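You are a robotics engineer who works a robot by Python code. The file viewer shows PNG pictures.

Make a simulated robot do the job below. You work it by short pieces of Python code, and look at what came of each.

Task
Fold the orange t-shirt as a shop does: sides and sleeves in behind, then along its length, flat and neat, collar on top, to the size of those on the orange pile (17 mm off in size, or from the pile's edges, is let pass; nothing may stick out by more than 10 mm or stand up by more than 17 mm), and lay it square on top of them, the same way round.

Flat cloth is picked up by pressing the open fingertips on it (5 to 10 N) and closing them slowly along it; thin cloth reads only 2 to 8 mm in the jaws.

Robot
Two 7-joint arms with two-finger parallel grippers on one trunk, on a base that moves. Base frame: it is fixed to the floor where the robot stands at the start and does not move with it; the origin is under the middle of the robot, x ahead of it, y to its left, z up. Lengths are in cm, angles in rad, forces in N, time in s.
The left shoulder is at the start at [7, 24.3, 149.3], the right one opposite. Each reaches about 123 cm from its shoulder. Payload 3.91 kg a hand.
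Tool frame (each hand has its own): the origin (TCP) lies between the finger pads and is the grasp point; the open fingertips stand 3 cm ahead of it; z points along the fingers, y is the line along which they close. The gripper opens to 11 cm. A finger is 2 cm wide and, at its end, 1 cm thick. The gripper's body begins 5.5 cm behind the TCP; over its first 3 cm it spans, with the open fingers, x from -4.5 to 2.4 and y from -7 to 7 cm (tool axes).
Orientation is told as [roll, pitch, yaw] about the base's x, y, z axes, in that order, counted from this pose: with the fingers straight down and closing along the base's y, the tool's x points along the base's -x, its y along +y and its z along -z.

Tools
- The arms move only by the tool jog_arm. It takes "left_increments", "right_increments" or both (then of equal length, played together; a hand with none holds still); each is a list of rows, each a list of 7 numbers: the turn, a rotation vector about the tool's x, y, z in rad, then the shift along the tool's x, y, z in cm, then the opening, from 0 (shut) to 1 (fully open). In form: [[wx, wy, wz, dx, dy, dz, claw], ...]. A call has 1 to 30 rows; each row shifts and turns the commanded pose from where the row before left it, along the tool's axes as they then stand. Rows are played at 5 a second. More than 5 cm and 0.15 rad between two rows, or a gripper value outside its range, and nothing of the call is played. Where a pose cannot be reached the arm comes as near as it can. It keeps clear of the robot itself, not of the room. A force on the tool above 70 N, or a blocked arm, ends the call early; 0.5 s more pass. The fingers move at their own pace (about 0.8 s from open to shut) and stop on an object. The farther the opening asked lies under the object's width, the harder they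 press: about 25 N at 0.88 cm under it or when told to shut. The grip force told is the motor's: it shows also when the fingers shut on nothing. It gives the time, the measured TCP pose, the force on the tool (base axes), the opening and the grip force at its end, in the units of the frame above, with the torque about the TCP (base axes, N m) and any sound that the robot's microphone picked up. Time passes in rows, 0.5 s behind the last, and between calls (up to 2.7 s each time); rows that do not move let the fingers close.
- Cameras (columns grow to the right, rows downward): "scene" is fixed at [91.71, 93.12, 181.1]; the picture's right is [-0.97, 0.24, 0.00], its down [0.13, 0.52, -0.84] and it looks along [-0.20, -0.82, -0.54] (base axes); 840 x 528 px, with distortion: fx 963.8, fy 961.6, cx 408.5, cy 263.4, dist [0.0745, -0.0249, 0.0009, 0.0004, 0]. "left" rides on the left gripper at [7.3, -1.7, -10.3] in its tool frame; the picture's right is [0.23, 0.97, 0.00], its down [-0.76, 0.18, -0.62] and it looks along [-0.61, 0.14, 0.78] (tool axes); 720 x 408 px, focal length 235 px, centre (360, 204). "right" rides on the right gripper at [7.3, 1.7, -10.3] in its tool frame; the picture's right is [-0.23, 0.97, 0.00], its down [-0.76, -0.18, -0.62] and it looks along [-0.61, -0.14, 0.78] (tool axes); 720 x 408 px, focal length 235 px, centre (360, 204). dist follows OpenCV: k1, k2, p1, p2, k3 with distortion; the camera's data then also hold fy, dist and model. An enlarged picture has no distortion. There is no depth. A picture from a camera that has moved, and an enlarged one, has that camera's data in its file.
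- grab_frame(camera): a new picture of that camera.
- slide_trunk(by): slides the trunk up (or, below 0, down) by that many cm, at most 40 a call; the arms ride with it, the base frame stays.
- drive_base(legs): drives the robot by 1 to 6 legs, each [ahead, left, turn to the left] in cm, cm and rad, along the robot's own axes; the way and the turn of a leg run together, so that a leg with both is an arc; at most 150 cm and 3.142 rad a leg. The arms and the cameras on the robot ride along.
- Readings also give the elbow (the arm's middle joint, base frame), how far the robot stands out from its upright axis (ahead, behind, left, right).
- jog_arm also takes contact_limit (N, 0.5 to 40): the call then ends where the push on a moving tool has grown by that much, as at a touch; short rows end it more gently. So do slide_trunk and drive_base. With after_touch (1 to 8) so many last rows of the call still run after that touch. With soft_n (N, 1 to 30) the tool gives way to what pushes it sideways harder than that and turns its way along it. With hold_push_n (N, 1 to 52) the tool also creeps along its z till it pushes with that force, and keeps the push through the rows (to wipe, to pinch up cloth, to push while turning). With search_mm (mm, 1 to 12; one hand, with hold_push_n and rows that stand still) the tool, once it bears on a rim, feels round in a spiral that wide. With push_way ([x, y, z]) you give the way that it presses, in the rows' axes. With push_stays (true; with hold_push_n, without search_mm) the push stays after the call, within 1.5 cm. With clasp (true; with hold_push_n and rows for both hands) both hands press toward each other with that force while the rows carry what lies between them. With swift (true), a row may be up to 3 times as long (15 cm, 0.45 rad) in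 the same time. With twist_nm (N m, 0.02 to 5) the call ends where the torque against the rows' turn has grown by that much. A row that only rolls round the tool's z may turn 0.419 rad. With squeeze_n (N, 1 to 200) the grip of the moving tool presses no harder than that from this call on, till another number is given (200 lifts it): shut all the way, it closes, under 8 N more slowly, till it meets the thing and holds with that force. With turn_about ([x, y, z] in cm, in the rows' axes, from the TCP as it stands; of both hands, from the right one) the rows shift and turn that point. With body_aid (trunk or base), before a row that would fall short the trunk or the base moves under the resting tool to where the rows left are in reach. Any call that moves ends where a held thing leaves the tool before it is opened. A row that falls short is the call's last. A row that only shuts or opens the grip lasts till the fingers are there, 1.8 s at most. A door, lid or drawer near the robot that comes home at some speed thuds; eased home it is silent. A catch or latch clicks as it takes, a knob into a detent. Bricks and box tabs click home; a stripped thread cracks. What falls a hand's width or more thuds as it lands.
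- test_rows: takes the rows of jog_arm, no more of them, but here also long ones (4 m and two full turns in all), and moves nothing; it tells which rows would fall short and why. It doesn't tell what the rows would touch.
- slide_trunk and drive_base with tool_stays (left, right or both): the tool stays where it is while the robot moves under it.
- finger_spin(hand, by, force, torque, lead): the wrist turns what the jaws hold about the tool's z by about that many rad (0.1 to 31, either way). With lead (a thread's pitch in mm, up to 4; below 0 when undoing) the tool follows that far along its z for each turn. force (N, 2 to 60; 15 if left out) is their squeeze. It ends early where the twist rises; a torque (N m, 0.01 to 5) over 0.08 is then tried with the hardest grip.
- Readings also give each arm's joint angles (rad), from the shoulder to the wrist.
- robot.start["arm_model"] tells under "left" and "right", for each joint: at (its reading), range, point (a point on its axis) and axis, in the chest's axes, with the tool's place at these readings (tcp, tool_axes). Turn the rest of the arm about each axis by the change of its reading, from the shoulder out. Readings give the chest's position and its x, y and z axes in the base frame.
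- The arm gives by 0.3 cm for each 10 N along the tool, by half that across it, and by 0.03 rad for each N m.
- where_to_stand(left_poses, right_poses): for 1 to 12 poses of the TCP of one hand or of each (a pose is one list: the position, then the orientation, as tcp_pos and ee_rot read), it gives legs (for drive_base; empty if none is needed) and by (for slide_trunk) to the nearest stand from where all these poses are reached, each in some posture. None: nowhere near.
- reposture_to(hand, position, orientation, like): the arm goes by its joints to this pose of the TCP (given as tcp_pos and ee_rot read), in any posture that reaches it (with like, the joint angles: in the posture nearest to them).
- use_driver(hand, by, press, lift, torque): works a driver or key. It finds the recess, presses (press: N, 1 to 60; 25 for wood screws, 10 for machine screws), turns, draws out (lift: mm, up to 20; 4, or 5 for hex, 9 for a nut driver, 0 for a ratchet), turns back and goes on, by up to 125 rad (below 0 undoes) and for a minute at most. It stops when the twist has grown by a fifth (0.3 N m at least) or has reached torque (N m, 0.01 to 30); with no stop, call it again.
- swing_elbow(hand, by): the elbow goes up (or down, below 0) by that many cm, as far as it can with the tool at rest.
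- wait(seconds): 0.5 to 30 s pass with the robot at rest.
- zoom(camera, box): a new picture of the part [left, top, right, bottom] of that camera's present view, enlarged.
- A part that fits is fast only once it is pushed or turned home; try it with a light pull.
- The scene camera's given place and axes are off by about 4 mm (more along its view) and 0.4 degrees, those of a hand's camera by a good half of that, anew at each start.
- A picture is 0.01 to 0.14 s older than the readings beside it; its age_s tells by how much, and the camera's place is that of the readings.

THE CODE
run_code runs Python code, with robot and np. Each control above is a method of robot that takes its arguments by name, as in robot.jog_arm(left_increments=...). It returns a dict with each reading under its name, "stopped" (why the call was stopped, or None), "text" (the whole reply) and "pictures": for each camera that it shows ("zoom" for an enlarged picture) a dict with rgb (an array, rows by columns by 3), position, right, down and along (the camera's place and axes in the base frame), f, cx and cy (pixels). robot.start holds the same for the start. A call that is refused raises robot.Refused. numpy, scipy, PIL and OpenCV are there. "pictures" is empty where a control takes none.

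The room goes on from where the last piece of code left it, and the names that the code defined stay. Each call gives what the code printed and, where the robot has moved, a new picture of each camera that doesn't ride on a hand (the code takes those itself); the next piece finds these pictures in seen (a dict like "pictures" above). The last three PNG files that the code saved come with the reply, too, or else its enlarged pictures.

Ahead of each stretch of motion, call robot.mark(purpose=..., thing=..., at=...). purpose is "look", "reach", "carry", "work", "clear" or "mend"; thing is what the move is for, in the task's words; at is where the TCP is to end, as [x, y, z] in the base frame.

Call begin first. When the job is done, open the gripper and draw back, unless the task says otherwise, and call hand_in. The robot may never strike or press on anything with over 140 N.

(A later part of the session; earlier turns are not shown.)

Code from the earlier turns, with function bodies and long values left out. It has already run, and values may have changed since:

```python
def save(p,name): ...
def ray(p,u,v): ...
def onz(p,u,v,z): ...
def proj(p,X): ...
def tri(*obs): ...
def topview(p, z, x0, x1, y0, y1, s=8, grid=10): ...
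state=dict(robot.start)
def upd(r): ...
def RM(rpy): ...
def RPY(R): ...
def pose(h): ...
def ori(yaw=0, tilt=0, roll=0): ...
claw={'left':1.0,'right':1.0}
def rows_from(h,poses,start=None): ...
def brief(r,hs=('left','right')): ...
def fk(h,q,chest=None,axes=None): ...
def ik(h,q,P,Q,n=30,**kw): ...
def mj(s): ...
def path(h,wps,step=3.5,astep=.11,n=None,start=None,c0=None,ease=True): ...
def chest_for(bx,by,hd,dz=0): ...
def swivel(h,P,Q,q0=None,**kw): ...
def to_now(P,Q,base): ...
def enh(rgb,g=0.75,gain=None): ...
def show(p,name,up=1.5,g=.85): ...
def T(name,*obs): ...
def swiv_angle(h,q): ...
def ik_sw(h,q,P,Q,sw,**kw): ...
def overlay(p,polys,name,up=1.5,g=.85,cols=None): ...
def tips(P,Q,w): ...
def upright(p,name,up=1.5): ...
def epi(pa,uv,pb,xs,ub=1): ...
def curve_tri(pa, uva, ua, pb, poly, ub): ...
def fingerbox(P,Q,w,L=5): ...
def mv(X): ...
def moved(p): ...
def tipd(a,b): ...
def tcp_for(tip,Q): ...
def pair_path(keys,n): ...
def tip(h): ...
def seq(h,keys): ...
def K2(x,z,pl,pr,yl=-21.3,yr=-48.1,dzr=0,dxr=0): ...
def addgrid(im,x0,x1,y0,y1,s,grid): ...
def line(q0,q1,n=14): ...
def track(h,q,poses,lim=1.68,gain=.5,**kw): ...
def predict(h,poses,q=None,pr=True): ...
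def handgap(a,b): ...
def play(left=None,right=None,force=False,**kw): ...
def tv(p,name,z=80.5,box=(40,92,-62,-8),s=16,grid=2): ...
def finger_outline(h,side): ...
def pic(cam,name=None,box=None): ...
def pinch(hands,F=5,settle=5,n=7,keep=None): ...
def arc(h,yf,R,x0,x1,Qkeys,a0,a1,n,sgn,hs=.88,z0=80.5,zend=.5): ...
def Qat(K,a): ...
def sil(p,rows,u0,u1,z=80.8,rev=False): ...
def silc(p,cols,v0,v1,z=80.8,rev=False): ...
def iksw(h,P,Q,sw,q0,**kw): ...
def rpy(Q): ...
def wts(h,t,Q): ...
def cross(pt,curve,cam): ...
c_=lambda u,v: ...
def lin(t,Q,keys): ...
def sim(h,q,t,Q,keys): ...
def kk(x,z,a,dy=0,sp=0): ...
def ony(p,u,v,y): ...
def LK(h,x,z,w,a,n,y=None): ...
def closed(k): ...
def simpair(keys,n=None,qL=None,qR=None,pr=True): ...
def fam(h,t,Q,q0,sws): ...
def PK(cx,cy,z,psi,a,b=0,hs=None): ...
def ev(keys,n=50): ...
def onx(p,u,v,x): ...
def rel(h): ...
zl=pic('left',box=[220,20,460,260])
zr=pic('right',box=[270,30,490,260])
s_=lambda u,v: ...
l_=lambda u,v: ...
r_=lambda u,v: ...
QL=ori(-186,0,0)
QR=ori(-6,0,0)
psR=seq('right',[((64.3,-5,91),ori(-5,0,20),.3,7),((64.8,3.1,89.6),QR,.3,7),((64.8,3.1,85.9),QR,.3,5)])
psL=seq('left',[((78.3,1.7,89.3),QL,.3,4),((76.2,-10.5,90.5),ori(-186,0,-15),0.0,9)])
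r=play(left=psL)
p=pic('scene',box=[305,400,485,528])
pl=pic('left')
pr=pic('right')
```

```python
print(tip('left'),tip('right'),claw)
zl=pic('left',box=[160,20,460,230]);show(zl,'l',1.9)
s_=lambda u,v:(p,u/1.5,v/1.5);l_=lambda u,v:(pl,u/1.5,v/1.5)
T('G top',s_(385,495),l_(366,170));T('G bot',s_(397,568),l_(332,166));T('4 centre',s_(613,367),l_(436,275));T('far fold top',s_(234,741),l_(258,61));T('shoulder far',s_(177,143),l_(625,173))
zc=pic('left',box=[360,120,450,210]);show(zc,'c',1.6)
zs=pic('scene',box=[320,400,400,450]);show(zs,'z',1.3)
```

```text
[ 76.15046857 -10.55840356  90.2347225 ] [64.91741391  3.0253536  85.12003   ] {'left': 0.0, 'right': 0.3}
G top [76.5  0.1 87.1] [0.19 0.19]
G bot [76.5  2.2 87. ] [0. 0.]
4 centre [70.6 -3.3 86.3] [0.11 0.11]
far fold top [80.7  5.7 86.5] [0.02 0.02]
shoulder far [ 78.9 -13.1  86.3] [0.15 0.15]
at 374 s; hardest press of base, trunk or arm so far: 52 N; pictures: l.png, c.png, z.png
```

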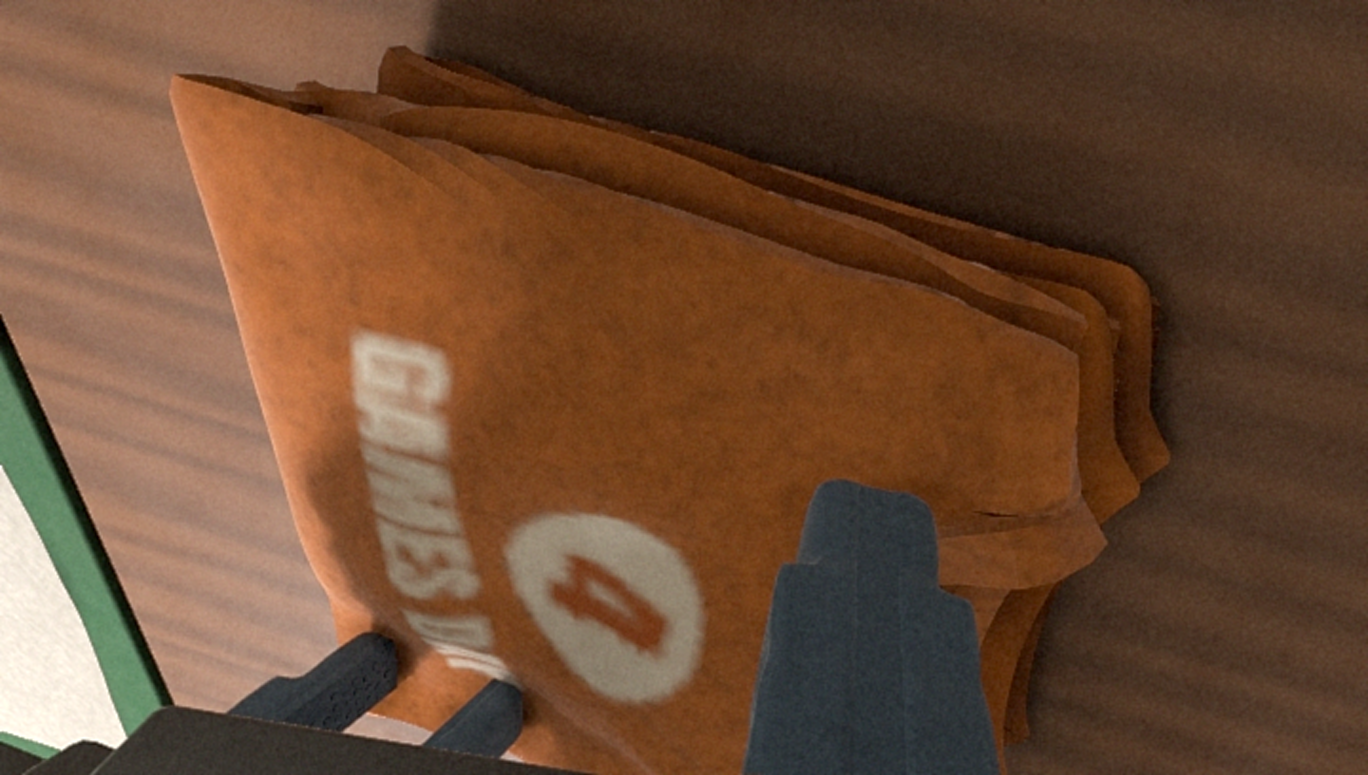

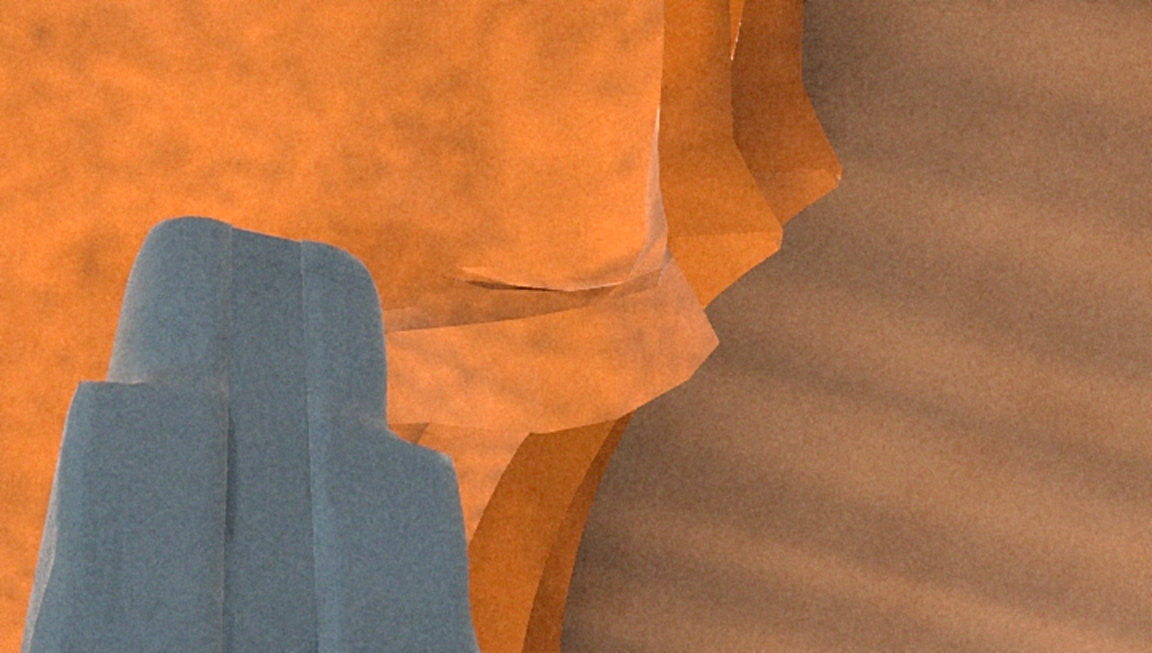

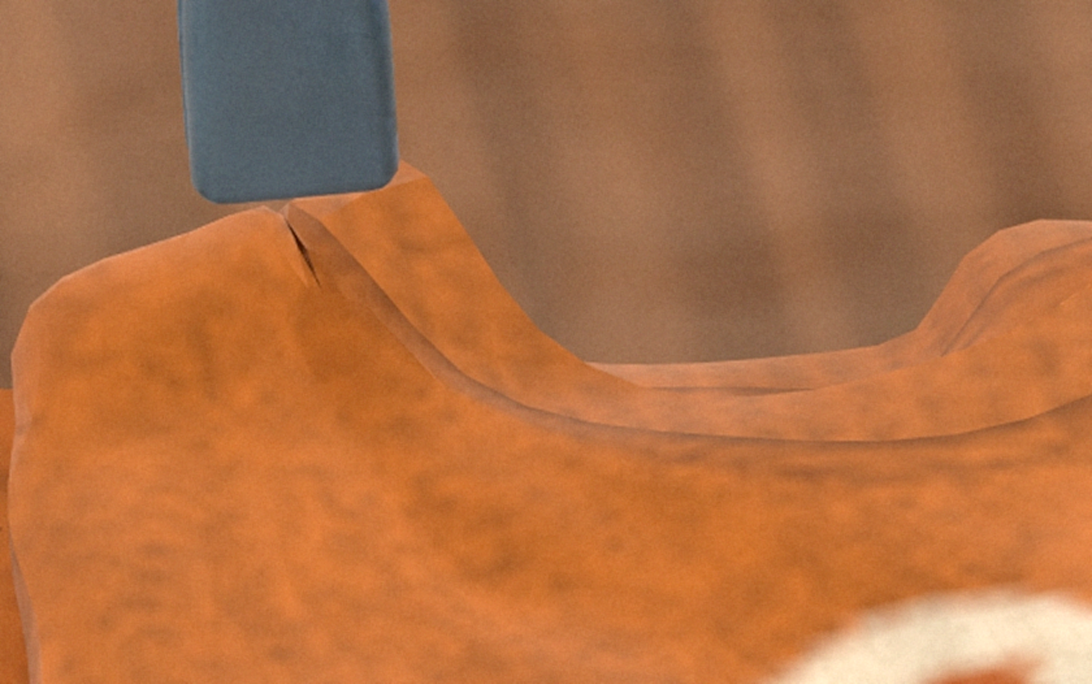

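```python
from scipy.ndimage import gaussian_filter as gf, map_coordinates as mc
def hmap(pa,pb,box=(60,84,-17,9),zs=np.arange(84.2,88.8,.1),res=.08,win=.9):
    xs=np.arange(box[1],box[0],-res);ys=np.arange(box[3],box[2],-res);X,Y=np.meshgrid(xs,ys,indexing='ij')
    def g(p):
        im=p['rgb'].astype(np.float32);return np.log(im[...,0]*.6+im[...,1]*.4+8)
    ga,gb=g(pa),g(pb);S=[]
    for z in zs:
        P=np.stack([X.ravel(),Y.ravel(),np.full(X.size,z)],1);W=[]
        for p_,g_ in((pa,ga),(pb,gb)):
            uv=proj(p_,P);w=mc(g_,[uv[:,1],uv[:,0]],order=1,mode='nearest').reshape(X.shape)
            w=gf(w,.13/res)-gf(w,.5/res);w=w/np.sqrt(gf(w*w,.6/res)+1e-6);W.append(w)
        s=win/res;S.append(gf(W[0]*W[1],s)/np.sqrt(gf(W[0]**2,s)*gf(W[1]**2,s)+1e-9))
    S=np.array(S);return xs,ys,zs[S.argmax(0)],S.max(0)
def prh(H,step=2,thr=.4):
    xs,ys,Z,C=H;yy=np.arange(6,-15,-step);print('  x\\y '+' '.join('%5d'%y for y in yy))
    for x in np.arange(80,61,-step):
        i=np.abs(xs-x).argmin();print('%5d '%x+' '.join(('%5.1f'%Z[i,j] if C[i,j]>thr else '    .') for j in [np.abs(ys-y).argmin() for y in yy]))
H=hmap(p,zl);prh(H)
```

```text
x\y     6     4     2     0    -2    -4    -6    -8   -10   -12   -14
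   80  86.1  86.8     .  85.1  84.2  84.3  84.7  85.4  85.0  86.5     .
   78     .  86.8  87.0  87.0  87.1  87.1  87.0  86.7  86.7  86.6     .
   76  85.6  87.0  87.2  87.1  87.2  87.1  86.9  86.6  86.6  86.8     .
   74  85.5  87.2  87.2  87.3  87.3  86.5  86.7     .     .     .     .
   72  86.5  86.6  87.2     .  86.4  86.4  86.6  88.5     .     .     .
   70  86.4  86.4  87.1  86.2  86.2  86.5  86.9  85.4     .     .     .
   68     .     .  86.0  86.2  86.3  86.5     .     .     .     .     .
   66  85.5     .  85.7  85.7     .     .     .     .     .     .     .
   64     .     .     .     .     .     .     .     .     .     .     .
   62  85.6     .     .     .  86.8  85.7  85.7     .     .     .     .
at 374 s; hardest press of base, trunk or arm so far: 52 N; pictures: none, as the robot has not moved
```

```python
def dab(h,x,y,Q,c,F=10,zup=89.0,zlow=83.9,pre=None):
    ps=seq(h,(pre or [])+[((x,y,86.2),Q,c,4)])
    r=play(**{h:ps},quiet=True)
    if r is None: return None
    z0=tip(h)[2];n=5
    rows=[[0,0,0,0,0,(z0-zlow)/n,c]]*n+[[0,0,0,0,0,-(zup-85.0)/3,c]]*3
    r=upd(robot.jog_arm(**{h+'_increments':rows},contact_limit=F,after_touch=3))
    print(h,(x,y),r['stopped'] and r['stopped'][:70],'tip now',tip(h).round(2));return r
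QL=ori(-186,0,0)
robot.mark(purpose='work',thing='press the collar and top of the folded t-shirt flat',at=[75.3,-12.3,88])
dab('left',75.3,-12.3,QL,0,F=8,pre=[((75.3,-11.7,88.8),QL,0,4)])
dab('left',77.2,-4.3,QL,.35,F=12,pre=[((77.2,-4.3,88.8),QL,.35,6)])
p=pic('scene',box=[305,400,485,528]); show(p,'z',1.5)
pl=pic('left');show(pl,'l')
```

```text
left OK elbow ymin 26 xmax 85 zmin 135 end [ 85.  29. 135.] wrist ymin -15 hand ymin -20.6 body zmin 94.7 q6 -1.24 q [ 1.29  0.65 -2.04  1.84  1.13 -1.04 -1.38]
left (75.3, -12.3) None tip now [ 75.29 -12.27  88.93]
left OK elbow ymin 31 xmax 85 zmin 136 end [ 84.  37. 136.] wrist ymin -11 hand ymin -18.1 body zmin 94.7 q6 -1.06 q [ 1.3   0.79 -2.07  1.9   1.1  -1.01 -1.44]
left (77.2, -4.3) None tip now [77.19 -4.32 89.12]
at 384 s; hardest press of base, trunk or arm so far: 52 N; pictures: scene, z.png, l.png
```

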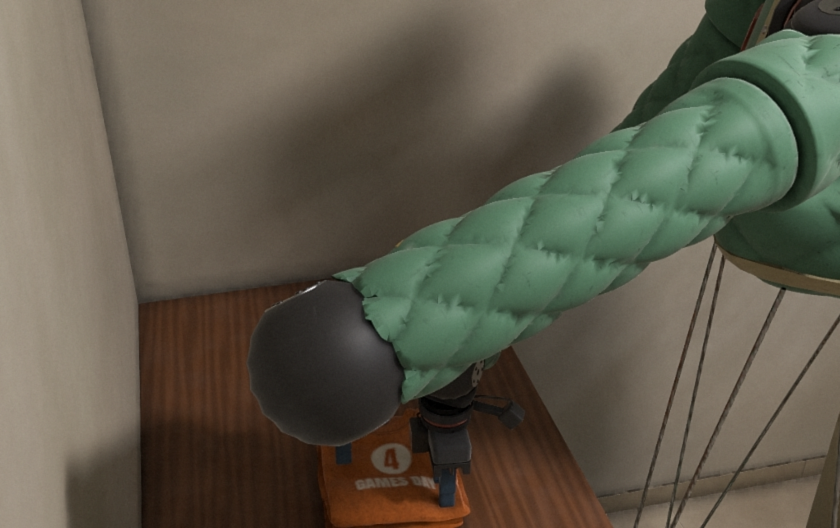

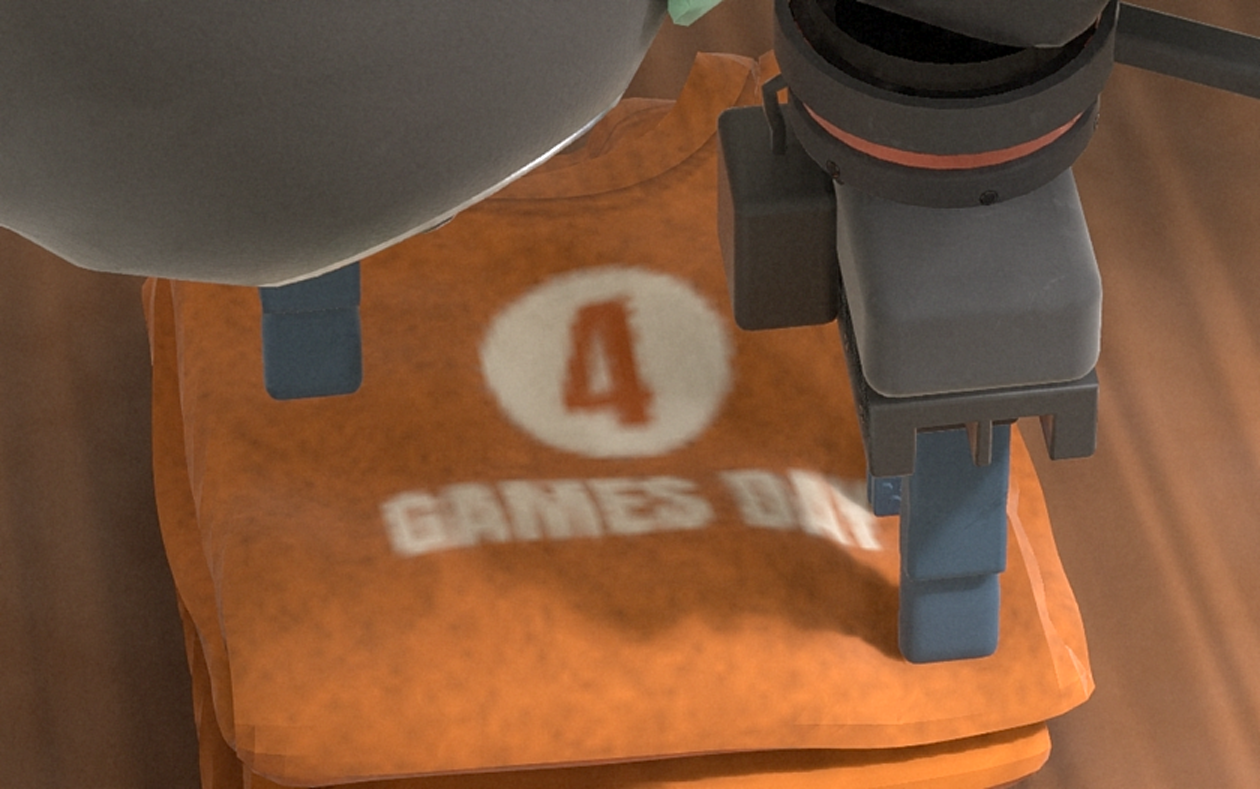

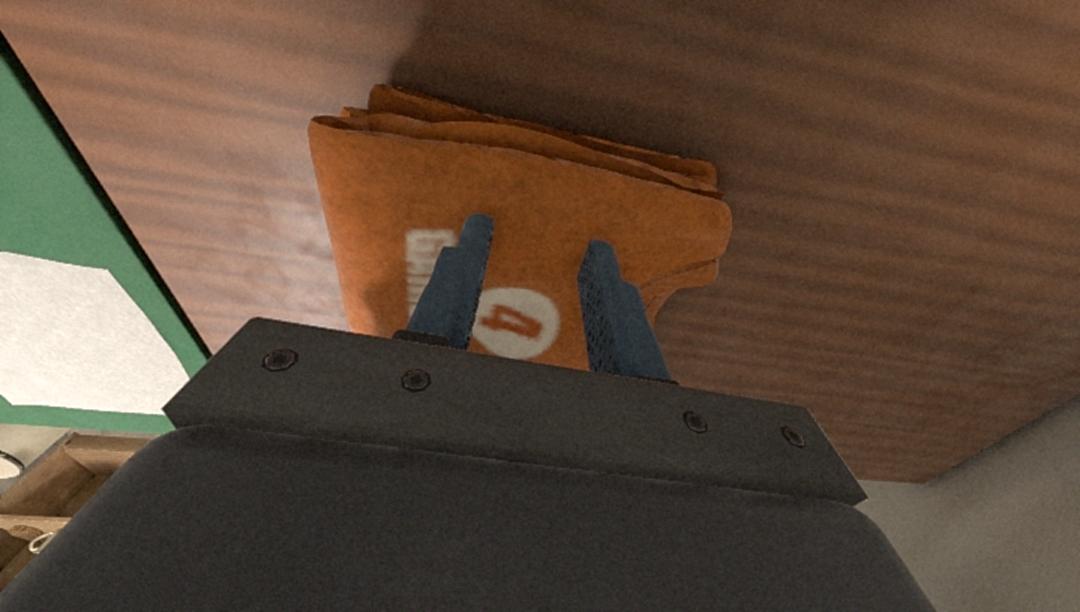

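```python
zl=pic('left',box=[190,45,500,250]);H=hmap(p,zl);prh(H)
print(state['right_contact_force'],tip('right'))
```

```text
x\y     6     4     2     0    -2    -4    -6    -8   -10   -12   -14
   80  88.3     .  85.4     .     .  84.4  85.0  85.0     .     .     .
   78     .  87.0  87.1  86.6     .  86.4     .     .     .     .     .
   76     .  87.1  87.2  86.6  87.2     .  88.7     .     .     .     .
   74     .  87.1  87.3  87.8     .  86.4  88.7     .     .     .     .
   72  86.6  86.7  88.2     .  86.2  86.3  86.5  85.1  87.1  84.3     .
   70  86.6  86.6     .  86.1  86.1  86.4  86.8  85.0  87.2  84.4     .
   68     .  85.2  87.0     .  86.6  86.4  86.2  86.3     .     .  84.4
   66     .     .     .     .     .     .  86.1  86.0     .     .  85.4
   64     .     .     .     .     .     .     .     .     .     .     .
   62     .     .     .     .     .  86.4     .     .     .     .     .
[0.0, 1.5, 3.1] [64.87741391  3.0053536  85.27003   ]
at 384 s; hardest press of base, trunk or arm so far: 52 N; pictures: 612_zoom.png
```

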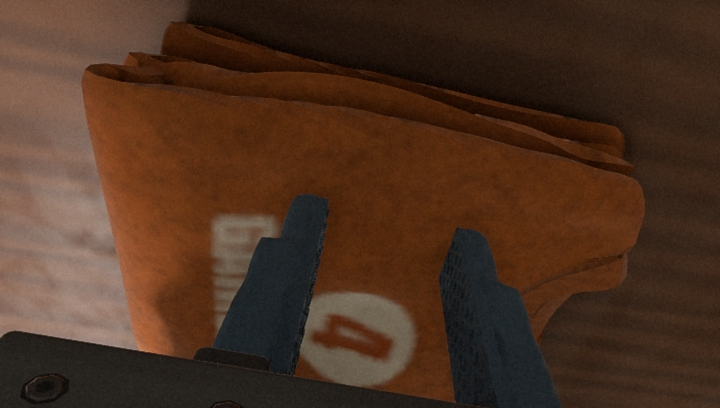

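```python
QR=ori(-6,0,0)
psL=path('left',[(tcp_for((80,-13,95),ori(-184,0,-22)),ori(-184,0,-22),.6)],n=12)
psR=seq('right',[((64.9,3.0,89.0),QR,.3,4),((68,2.9,89.3),QR,.25,3),((73.8,2.6,89.0),QR,.18,5)])
robot.mark(purpose='work',thing='press the fold of the orange t-shirt flat',at=[73.8,2.6,88])
r=play(left=psL,right=psR)
if r:
    dab('right',73.8,2.6,QR,.18,F=14)
    ps=path('right',[(tcp_for((66,-4,94),ori(-4,0,15)),ori(-4,0,15),.6)],n=9)
    robot.mark(purpose='clear',thing='folded orange t-shirt on the pile',at=[float(v) for v in ps[-1][0]])
    r=play(right=ps)
p=pic('scene',box=[305,400,485,528]); show(p,'z',1.5)
pl=pic('left');show(pl,'l');pr=pic('right');show(pr,'r')
```

```text
left OK elbow ymin 22 xmax 86 zmin 138 end [ 86.  22. 140.] wrist ymin -21 hand ymin -24.7 body zmin 97.8 q6 -1.45 q [ 1.42  0.53 -2.04  1.73  1.39 -1.45 -1.43]
right OK elbow ymin -34 xmax 38 zmin 102 end [ 38. -32. 105.] wrist ymin 3 hand ymin -4.8 body zmin 94.7 q6 -1.80 q [ 0.6   0.01 -1.25  1.59  0.58 -1.75  0.9 ]
t 387.0 stopped: None
  left p [79.94, -14.1, 97.71] rot [-0.389, 0.0, 3.074] F [-0.2, 0.1, -0.4] w 6.55 gf 0.1 elb [85.5, 21.8, 140.8] q [1.429, 0.539, -2.04, 1.759, 1.382, -1.452, -1.405]
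  right p [73.85, 2.61, 91.97] rot [0.002, -0.002, -0.105] F [-0.5, 0.7, 0.3] w 2.09 gf 0.1 elb [37.3, -31.9, 105.1] q [0.593, 0.009, -1.258, 1.602, 0.567, -1.756, 0.918]
  base [13.9, 5.18, -0.508] chest [15.54, 4.88, 149.22] out [77.0, 27.0, 59.0, 32.0]
right OK elbow ymin -32 xmax 38 zmin 105 end [ 37. -31. 105.] wrist ymin 3 hand ymin -4.8 body zmin 94.7 q6 -1.74 q [ 0.58  0.01 -1.27  1.55  0.56 -1.7   0.89]
right (73.8, 2.6) None tip now [73.78  2.55 87.59]
right OK elbow ymin -40 xmax 37 zmin 103 end [ 28. -40. 103.] wrist ymin -10 hand ymin -14.5 body zmin 96.4 q6 -1.73 q [ 0.49  0.23 -1.1   1.9   0.75 -1.69  0.83]
t 394.1 stopped: None
  right p [65.95, -4.73, 96.88] rot [0.264, -0.003, -0.073] F [-0.6, 0.8, 0.3] w 6.65 gf 0.1 elb [27.3, -40.2, 102.9] q [0.489, 0.229, -1.108, 1.913, 0.74, -1.693, 0.843]
  base [13.9, 5.18, -0.508] chest [15.41, 4.75, 149.23] out [77.0, 27.0, 59.0, 41.0]
at 394 s; hardest press of base, trunk or arm so far: 52 N; pictures: scene, z.png, l.png, r.png
```

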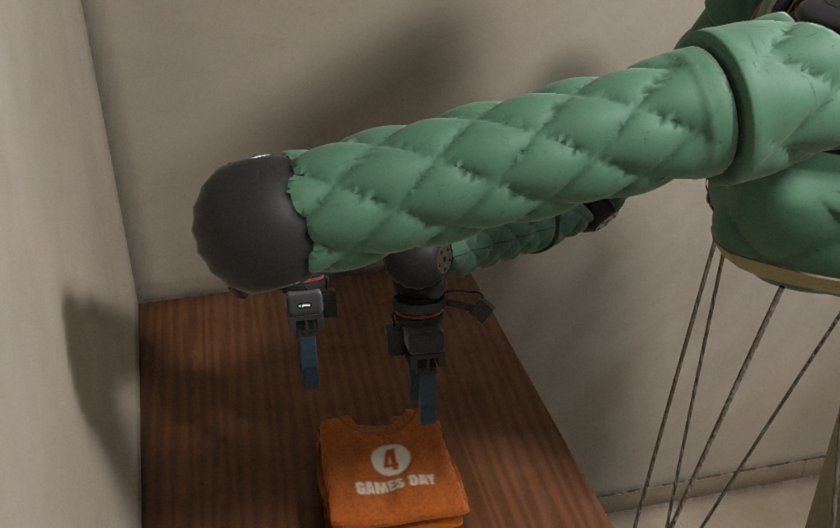

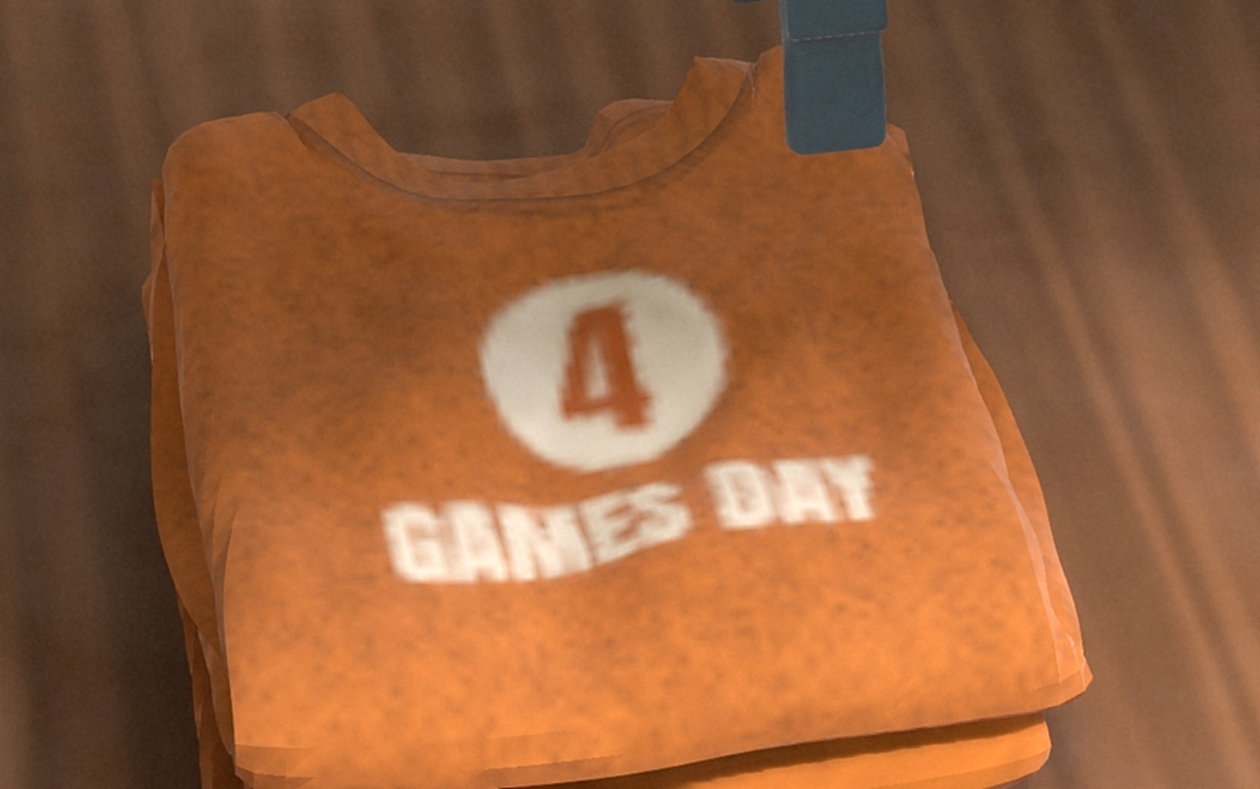

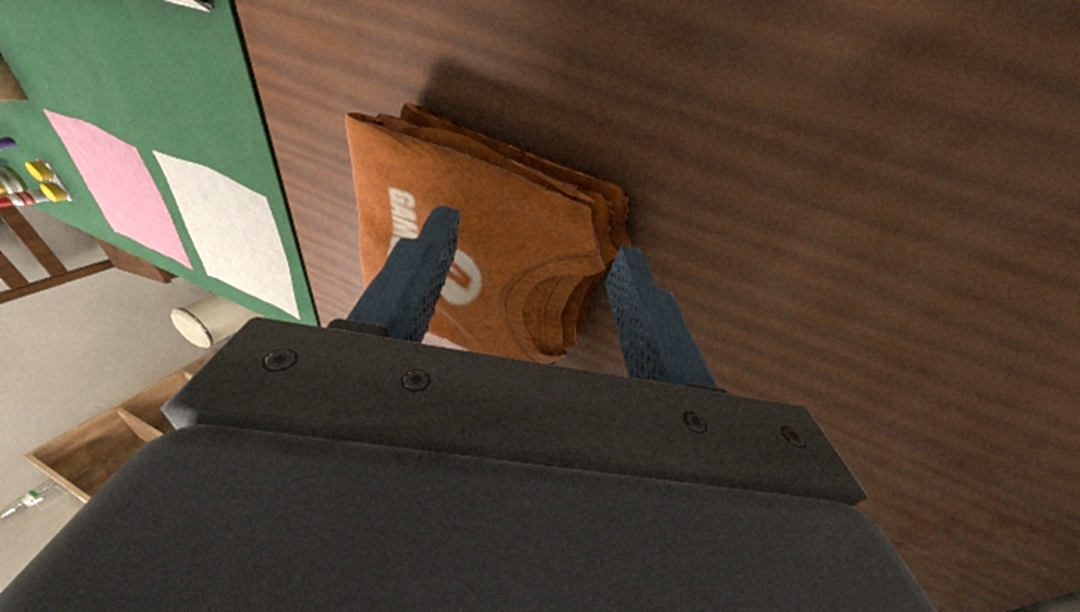

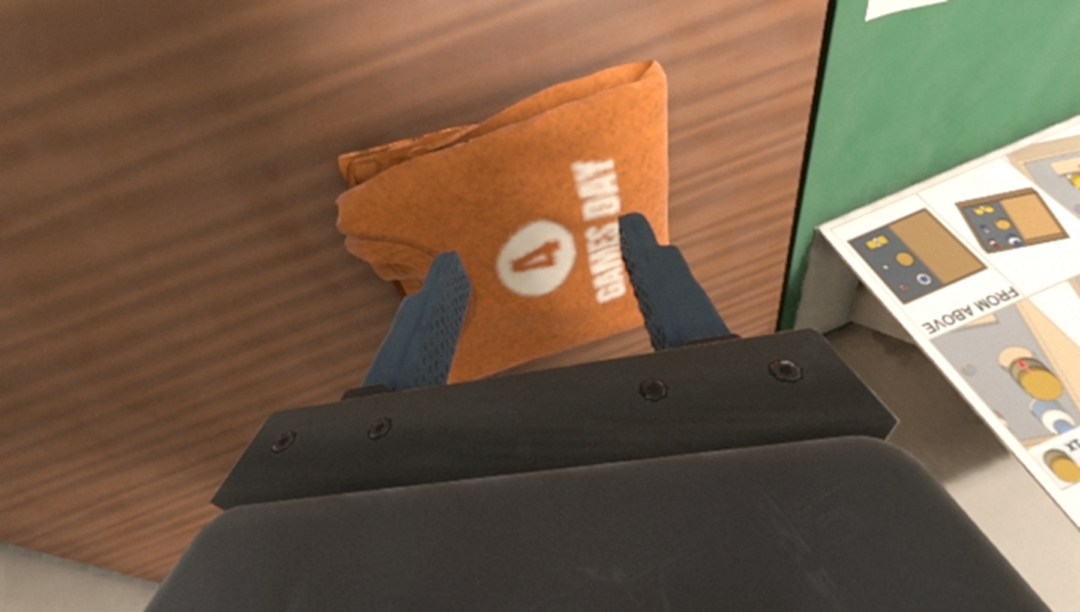

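```python
zl=pic('left',box=[215,50,440,250]);zr=pic('right',box=[210,25,470,265]);show(zl,'l',1.9);show(zr,'r',1.9)
H1=hmap(p,zl);H2=hmap(p,zr);H3=hmap(zl,zr)
xs,ys=H1[:2];Z=np.stack([H1[2],H2[2],H3[2]]);C=np.stack([H1[3],H2[3],H3[3]])
prh(H1,thr=.45);prh(H2,thr=.45)
print([k for k in state if 'stop' in k or 'touch' in k or 'leant' in k])
```

```text
x\y     6     4     2     0    -2    -4    -6    -8   -10   -12   -14
   80     .  86.5  86.6  85.2  85.0  84.7  87.3     .     .     .     .
   78     .     .  86.8  86.7     .  88.7  86.4  86.3  86.4  86.3     .
   76     .     .  86.6  86.6     .     .  86.4  86.3  86.3  86.3     .
   74  85.2  86.3  86.4  86.0     .     .  86.4  86.5  86.5  86.7     .
   72     .     .     .     .  84.5     .  86.6  86.8  86.9     .     .
   70     .     .     .     .     .     .  86.7  86.8     .  84.4     .
   68     .     .     .     .     .  86.5  86.8  86.7  86.6  84.4     .
   66     .     .     .     .     .     .     .  86.6  86.6     .     .
   64     .     .     .     .     .  86.6     .     .     .     .     .
   62     .     .     .     .     .  86.6     .     .     .     .     .
  x\y     6     4     2     0    -2    -4    -6    -8   -10   -12   -14
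   80     .     .     .     .     .  87.6  85.6  85.5  86.2  86.2     .
   78     .     .     .  86.7  86.7     .  87.5     .     .  86.3  86.4
   76     .     .     .  86.5     .     .     .     .     .     .     .
   74     .     .  86.2     .     .  86.9  86.6     .  87.2     .     .
   72  84.8     .  86.3  86.0  86.1  86.7  86.2  86.2     .     .     .
   70  84.9     .     .     .  86.0  86.7  86.5  86.3     .     .  85.6
   68  85.0     .  86.8     .     .  87.0  86.8  86.6     .     .     .
   66  84.9     .     .  86.2  86.5     .     .     .     .     .     .
   64  84.9  85.0     .  87.2  86.6     .     .     .     .     .     .
   62     .  85.1  85.2  85.2  85.1     .  84.2  84.2  84.2     .     .
['stopped', 'the right forearm leant on something, up to 35 N', 'stops so far', 'stopped in row 3 (right hand)', 'the right forearm leant on something, up to 8 N', 'stopped in row 7 (right hand)', 'the right forearm leant on something, up to 60 N', 'stopped in row 14 (right hand)', 'the right forearm leant on something, up to 11 N', 'a touch in row 5; it went on from row 6', 'a touch in row 6; it went on from row 7']
at 394 s; hardest press of base, trunk or arm so far: 52 N; pictures: l.png, r.png
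```

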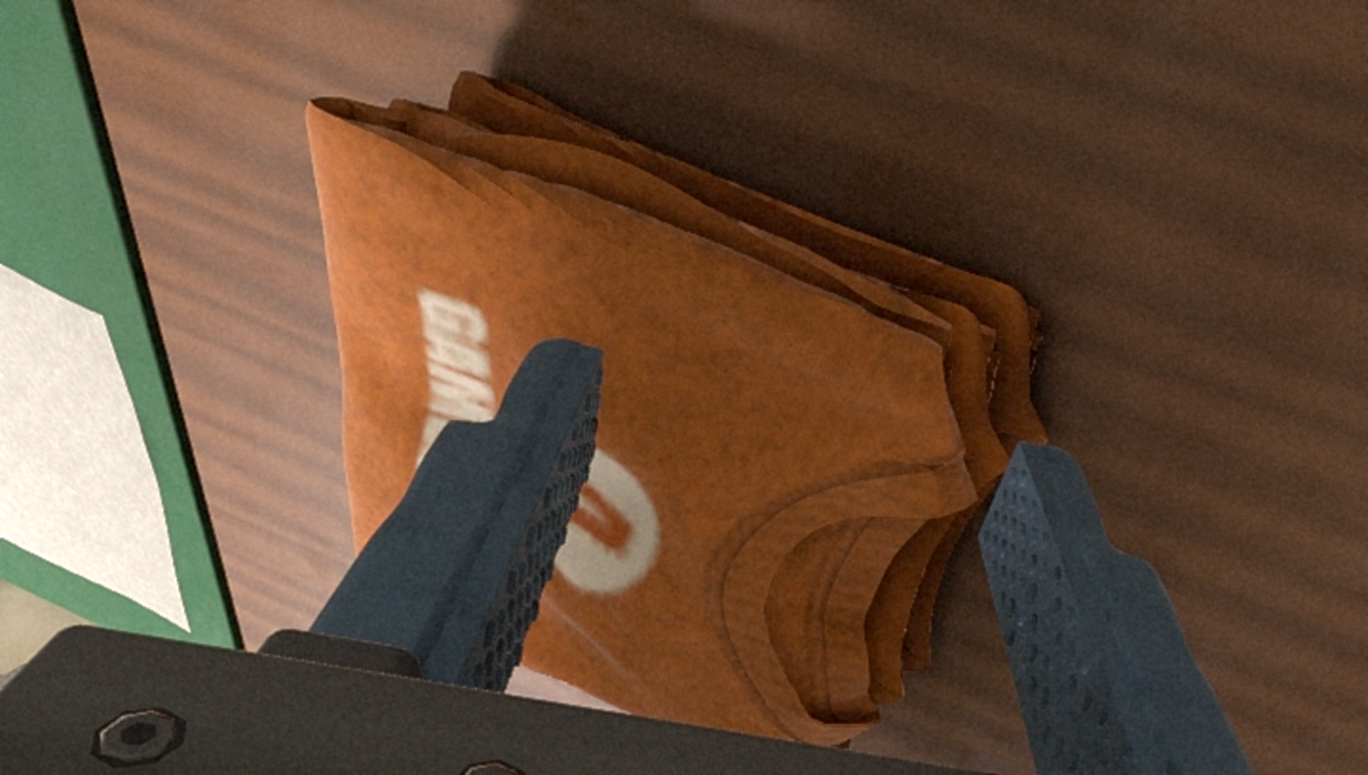

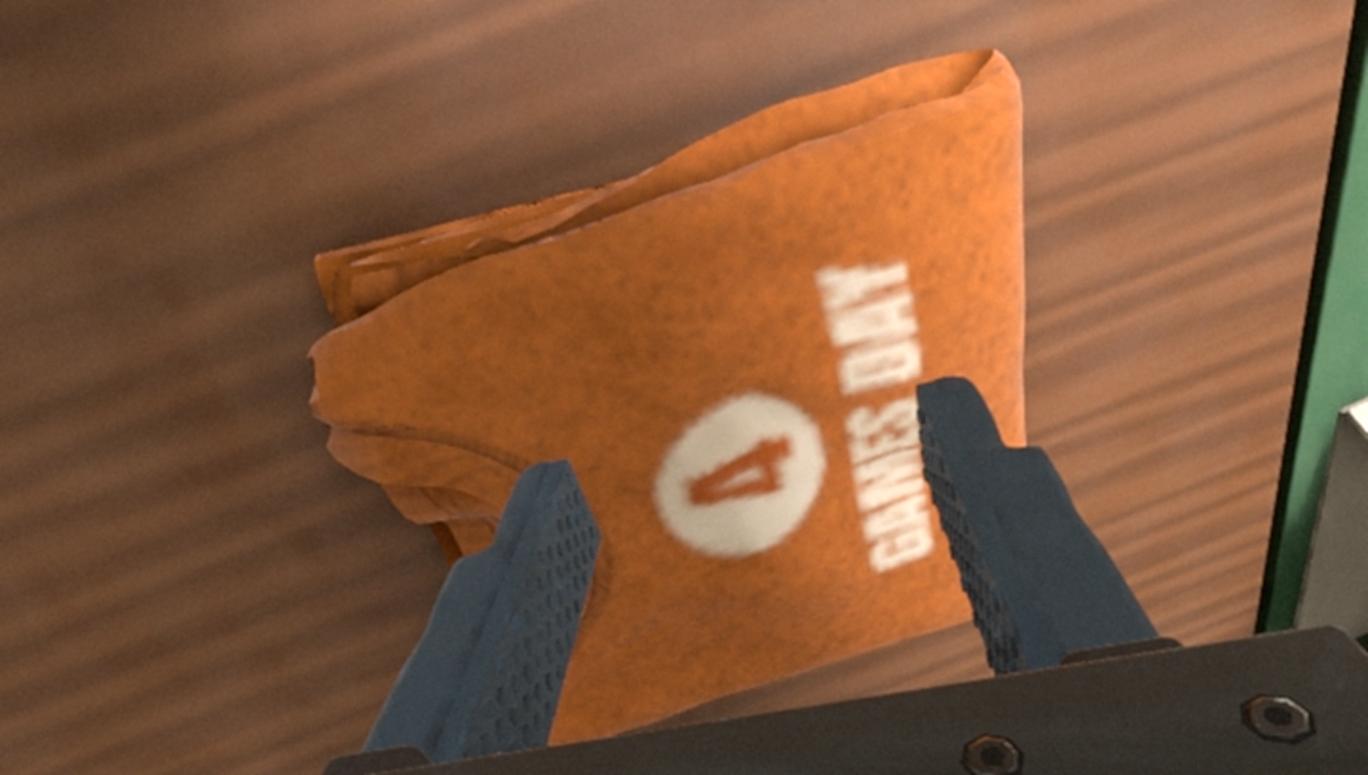

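```python
s_=lambda u,v:(p,u/1.5,v/1.5);l_=lambda u,v:(zl,u/1.9,v/1.9);r_=lambda u,v:(zr,u/1.9,v/1.9)
# rigid motion of the pile: same features before and after
def P2(nm,c,uv,z_): X=onz(*c(*uv),z_);return X[:2]
now={'near fold':P2('',s_,(1050,750),82.9),'far shoulder':P2('',l_,(973,312),82.5),'far collar':P2('',l_,(1008,462),82.7),'near collar':P2('',l_,(903,695),82.7),'far fold':P2('',l_,(393,101),83.0),'low far fold':P2('',l_,(462,72),81.2),'low far shoulder':P2('',l_,(1020,292),80.8),'low near hem':P2('',r_,(316,257),80.3),'low far collar':P2('',l_,(1046,437),80.9)}
for k,v in now.items(): print(k,v.round(1))
hemA=[(560,222),(620,185),(690,145),(770,105),(900,66),(990,50)];topA=[(312,350),(380,303),(460,266),(600,220),(700,182),(800,145),(880,116),(960,97),(1005,60)]
pts={}
pts['hemA']=[cross(s_(*uv),hemA,r_) for uv in [(960,315),(1003,400),(1043,500),(1070,600),(1090,672)]]
pts['topA']=[cross(s_(*uv),topA,r_) for uv in [(915,185),(938,275),(970,380),(1015,500),(1048,620)]]
hemB=[(440,118),(500,135),(580,147),(650,178),(740,222),(850,270),(948,325)];topB=[(312,102),(400,135),(520,172),(620,205),(760,260),(880,320),(943,347)]
pts['hemB']=[cross(s_(*uv),hemB,l_) for uv in [(153,185),(152,300),(151,420),(160,530),(185,600)]]
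pts['topB']=[cross(s_(*uv),topB,l_) for uv in [(165,170),(175,290),(186,420),(212,540),(235,745)]]
for k,v in pts.items(): print(k,[(x.tolist(),float(e)) for x,e in v])
T('far fold top',s_(235,745),l_(310,101));T('near fold',s_(1091,678),r_(995,50));T('collar far',s_(337,93),l_(965,505));T('collar near',s_(696,57),l_(876,715));T('collar near',s_(696,57),r_(385,483));T('shoulder far',s_(168,150),l_(943,347));T('hem far',s_(153,183),l_(950,327));T('hem near',s_(904,130),r_(352,272))
for uv in [(1060,710),(900,730),(750,758),(600,780)]: print('fold edge',onz(*s_(*uv),84.5).round(1))
for uv in [(1020,100),(1024,250),(1024,400)]: print('fold edge R',onz(*r_(*uv),85.8).round(1))
for uv in [(310,130),(330,300),(345,450)]: print('fold edge L',onz(*l_(*uv),86).round(1))
```

```text
near fold [63.2  6.8]
far shoulder [ 79.2 -13. ]
far collar [ 75.3 -15.3]
near collar [ 65.4 -14.4]
far fold [80.4  5.9]
low far fold [81.4  4.7]
low far shoulder [ 79.6 -13.9]
low near hem [ 61.7 -13. ]
low far collar [ 75.7 -16. ]
hemA [([62.2, -4.0, 85.5], 0.0), ([61.9, -1.4, 85.3], 0.0), ([61.9, 1.8, 85.2], 0.0), ([62.3, 5.0, 85.4], 0.0), ([62.4, 6.6, 84.9], 0.15)]
topA [([62.4, -7.3, 86.6], 0.0), ([62.6, -4.5, 86.3], 0.0), ([62.7, -1.3, 86.1], 0.01), ([62.8, 2.6, 86.2], 0.0), ([63.0, 5.8, 85.8], 0.01)]
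hemB [([79.5, -12.9, 85.3], 0.1), ([79.9, -10.0, 84.5], 0.01), ([80.6, -5.7, 84.9], 0.0), ([80.9, -2.6, 84.5], 0.0), ([80.6, -1.7, 83.2], 0.0)]
topB [([79.1, -13.0, 85.6], 0.03), ([79.5, -9.4, 85.2], 0.01), ([79.9, -5.3, 85.1], 0.0), ([79.9, -2.1, 84.5], 0.0), ([80.6, 5.3, 86.0], 0.0)]
far fold top [80.7  5.7 86.4] [0.06 0.06]
near fold [62.5  6.8 84.9] [0.17 0.17]
collar far [ 74.8 -14.8  85.5] [0.21 0.21]
collar near [ 66.1 -14.1  85.3] [0.24 0.24]
collar near [ 66.4 -12.8  86.8] [0.16 0.16]
shoulder far [ 79.1 -13.1  86.1] [0.17 0.17]
hem far [ 79.4 -13.   85.3] [0.09 0.09]
hem near [ 61.7 -11.   85. ] [0.12 0.12]
fold edge [63.1  7.2 84.5]
fold edge [66.6  6.9 84.5]
fold edge [69.9  6.9 84.5]
fold edge [73.1  6.7 84.5]
fold edge R [63.8  6.9 85.8]
fold edge R [67.8  6.7 85.8]
fold edge R [72.7  6.3 85.8]
fold edge L [79.9  6.2 86. ]
fold edge L [74.8  6.4 86. ]
fold edge L [69.3  6.8 86. ]
at 394 s; hardest press of base, trunk or arm so far: 52 N; pictures: none, as the robot has not moved
```

```python
za=pic('scene',box=[305,410,365,528]);zb=pic('scene',box=[420,405,480,523])
def ugrid(p,name,z,us):
    polys=[np.array([[71.8+.07*(y-6.5)+u,y,z] for y in(-14,7)]) for u in us]+[np.array([[71.8+.07*(y-6.5)+u,y,z] for u in(us[0],us[-1])]) for y in(-8,-4,0,4)]
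    overlay(p,[q for q in polys],name,up=1.7)
ugrid(za,'a',85.2,[8,9,10]);ugrid(zb,'b',85.4,[-8,-9,-10])
ugrid(zr,'c',85.4,[-8,-9,-10])
```

```text
at 394 s; hardest press of base, trunk or arm so far: 52 N; pictures: a.png, b.png, c.png
```

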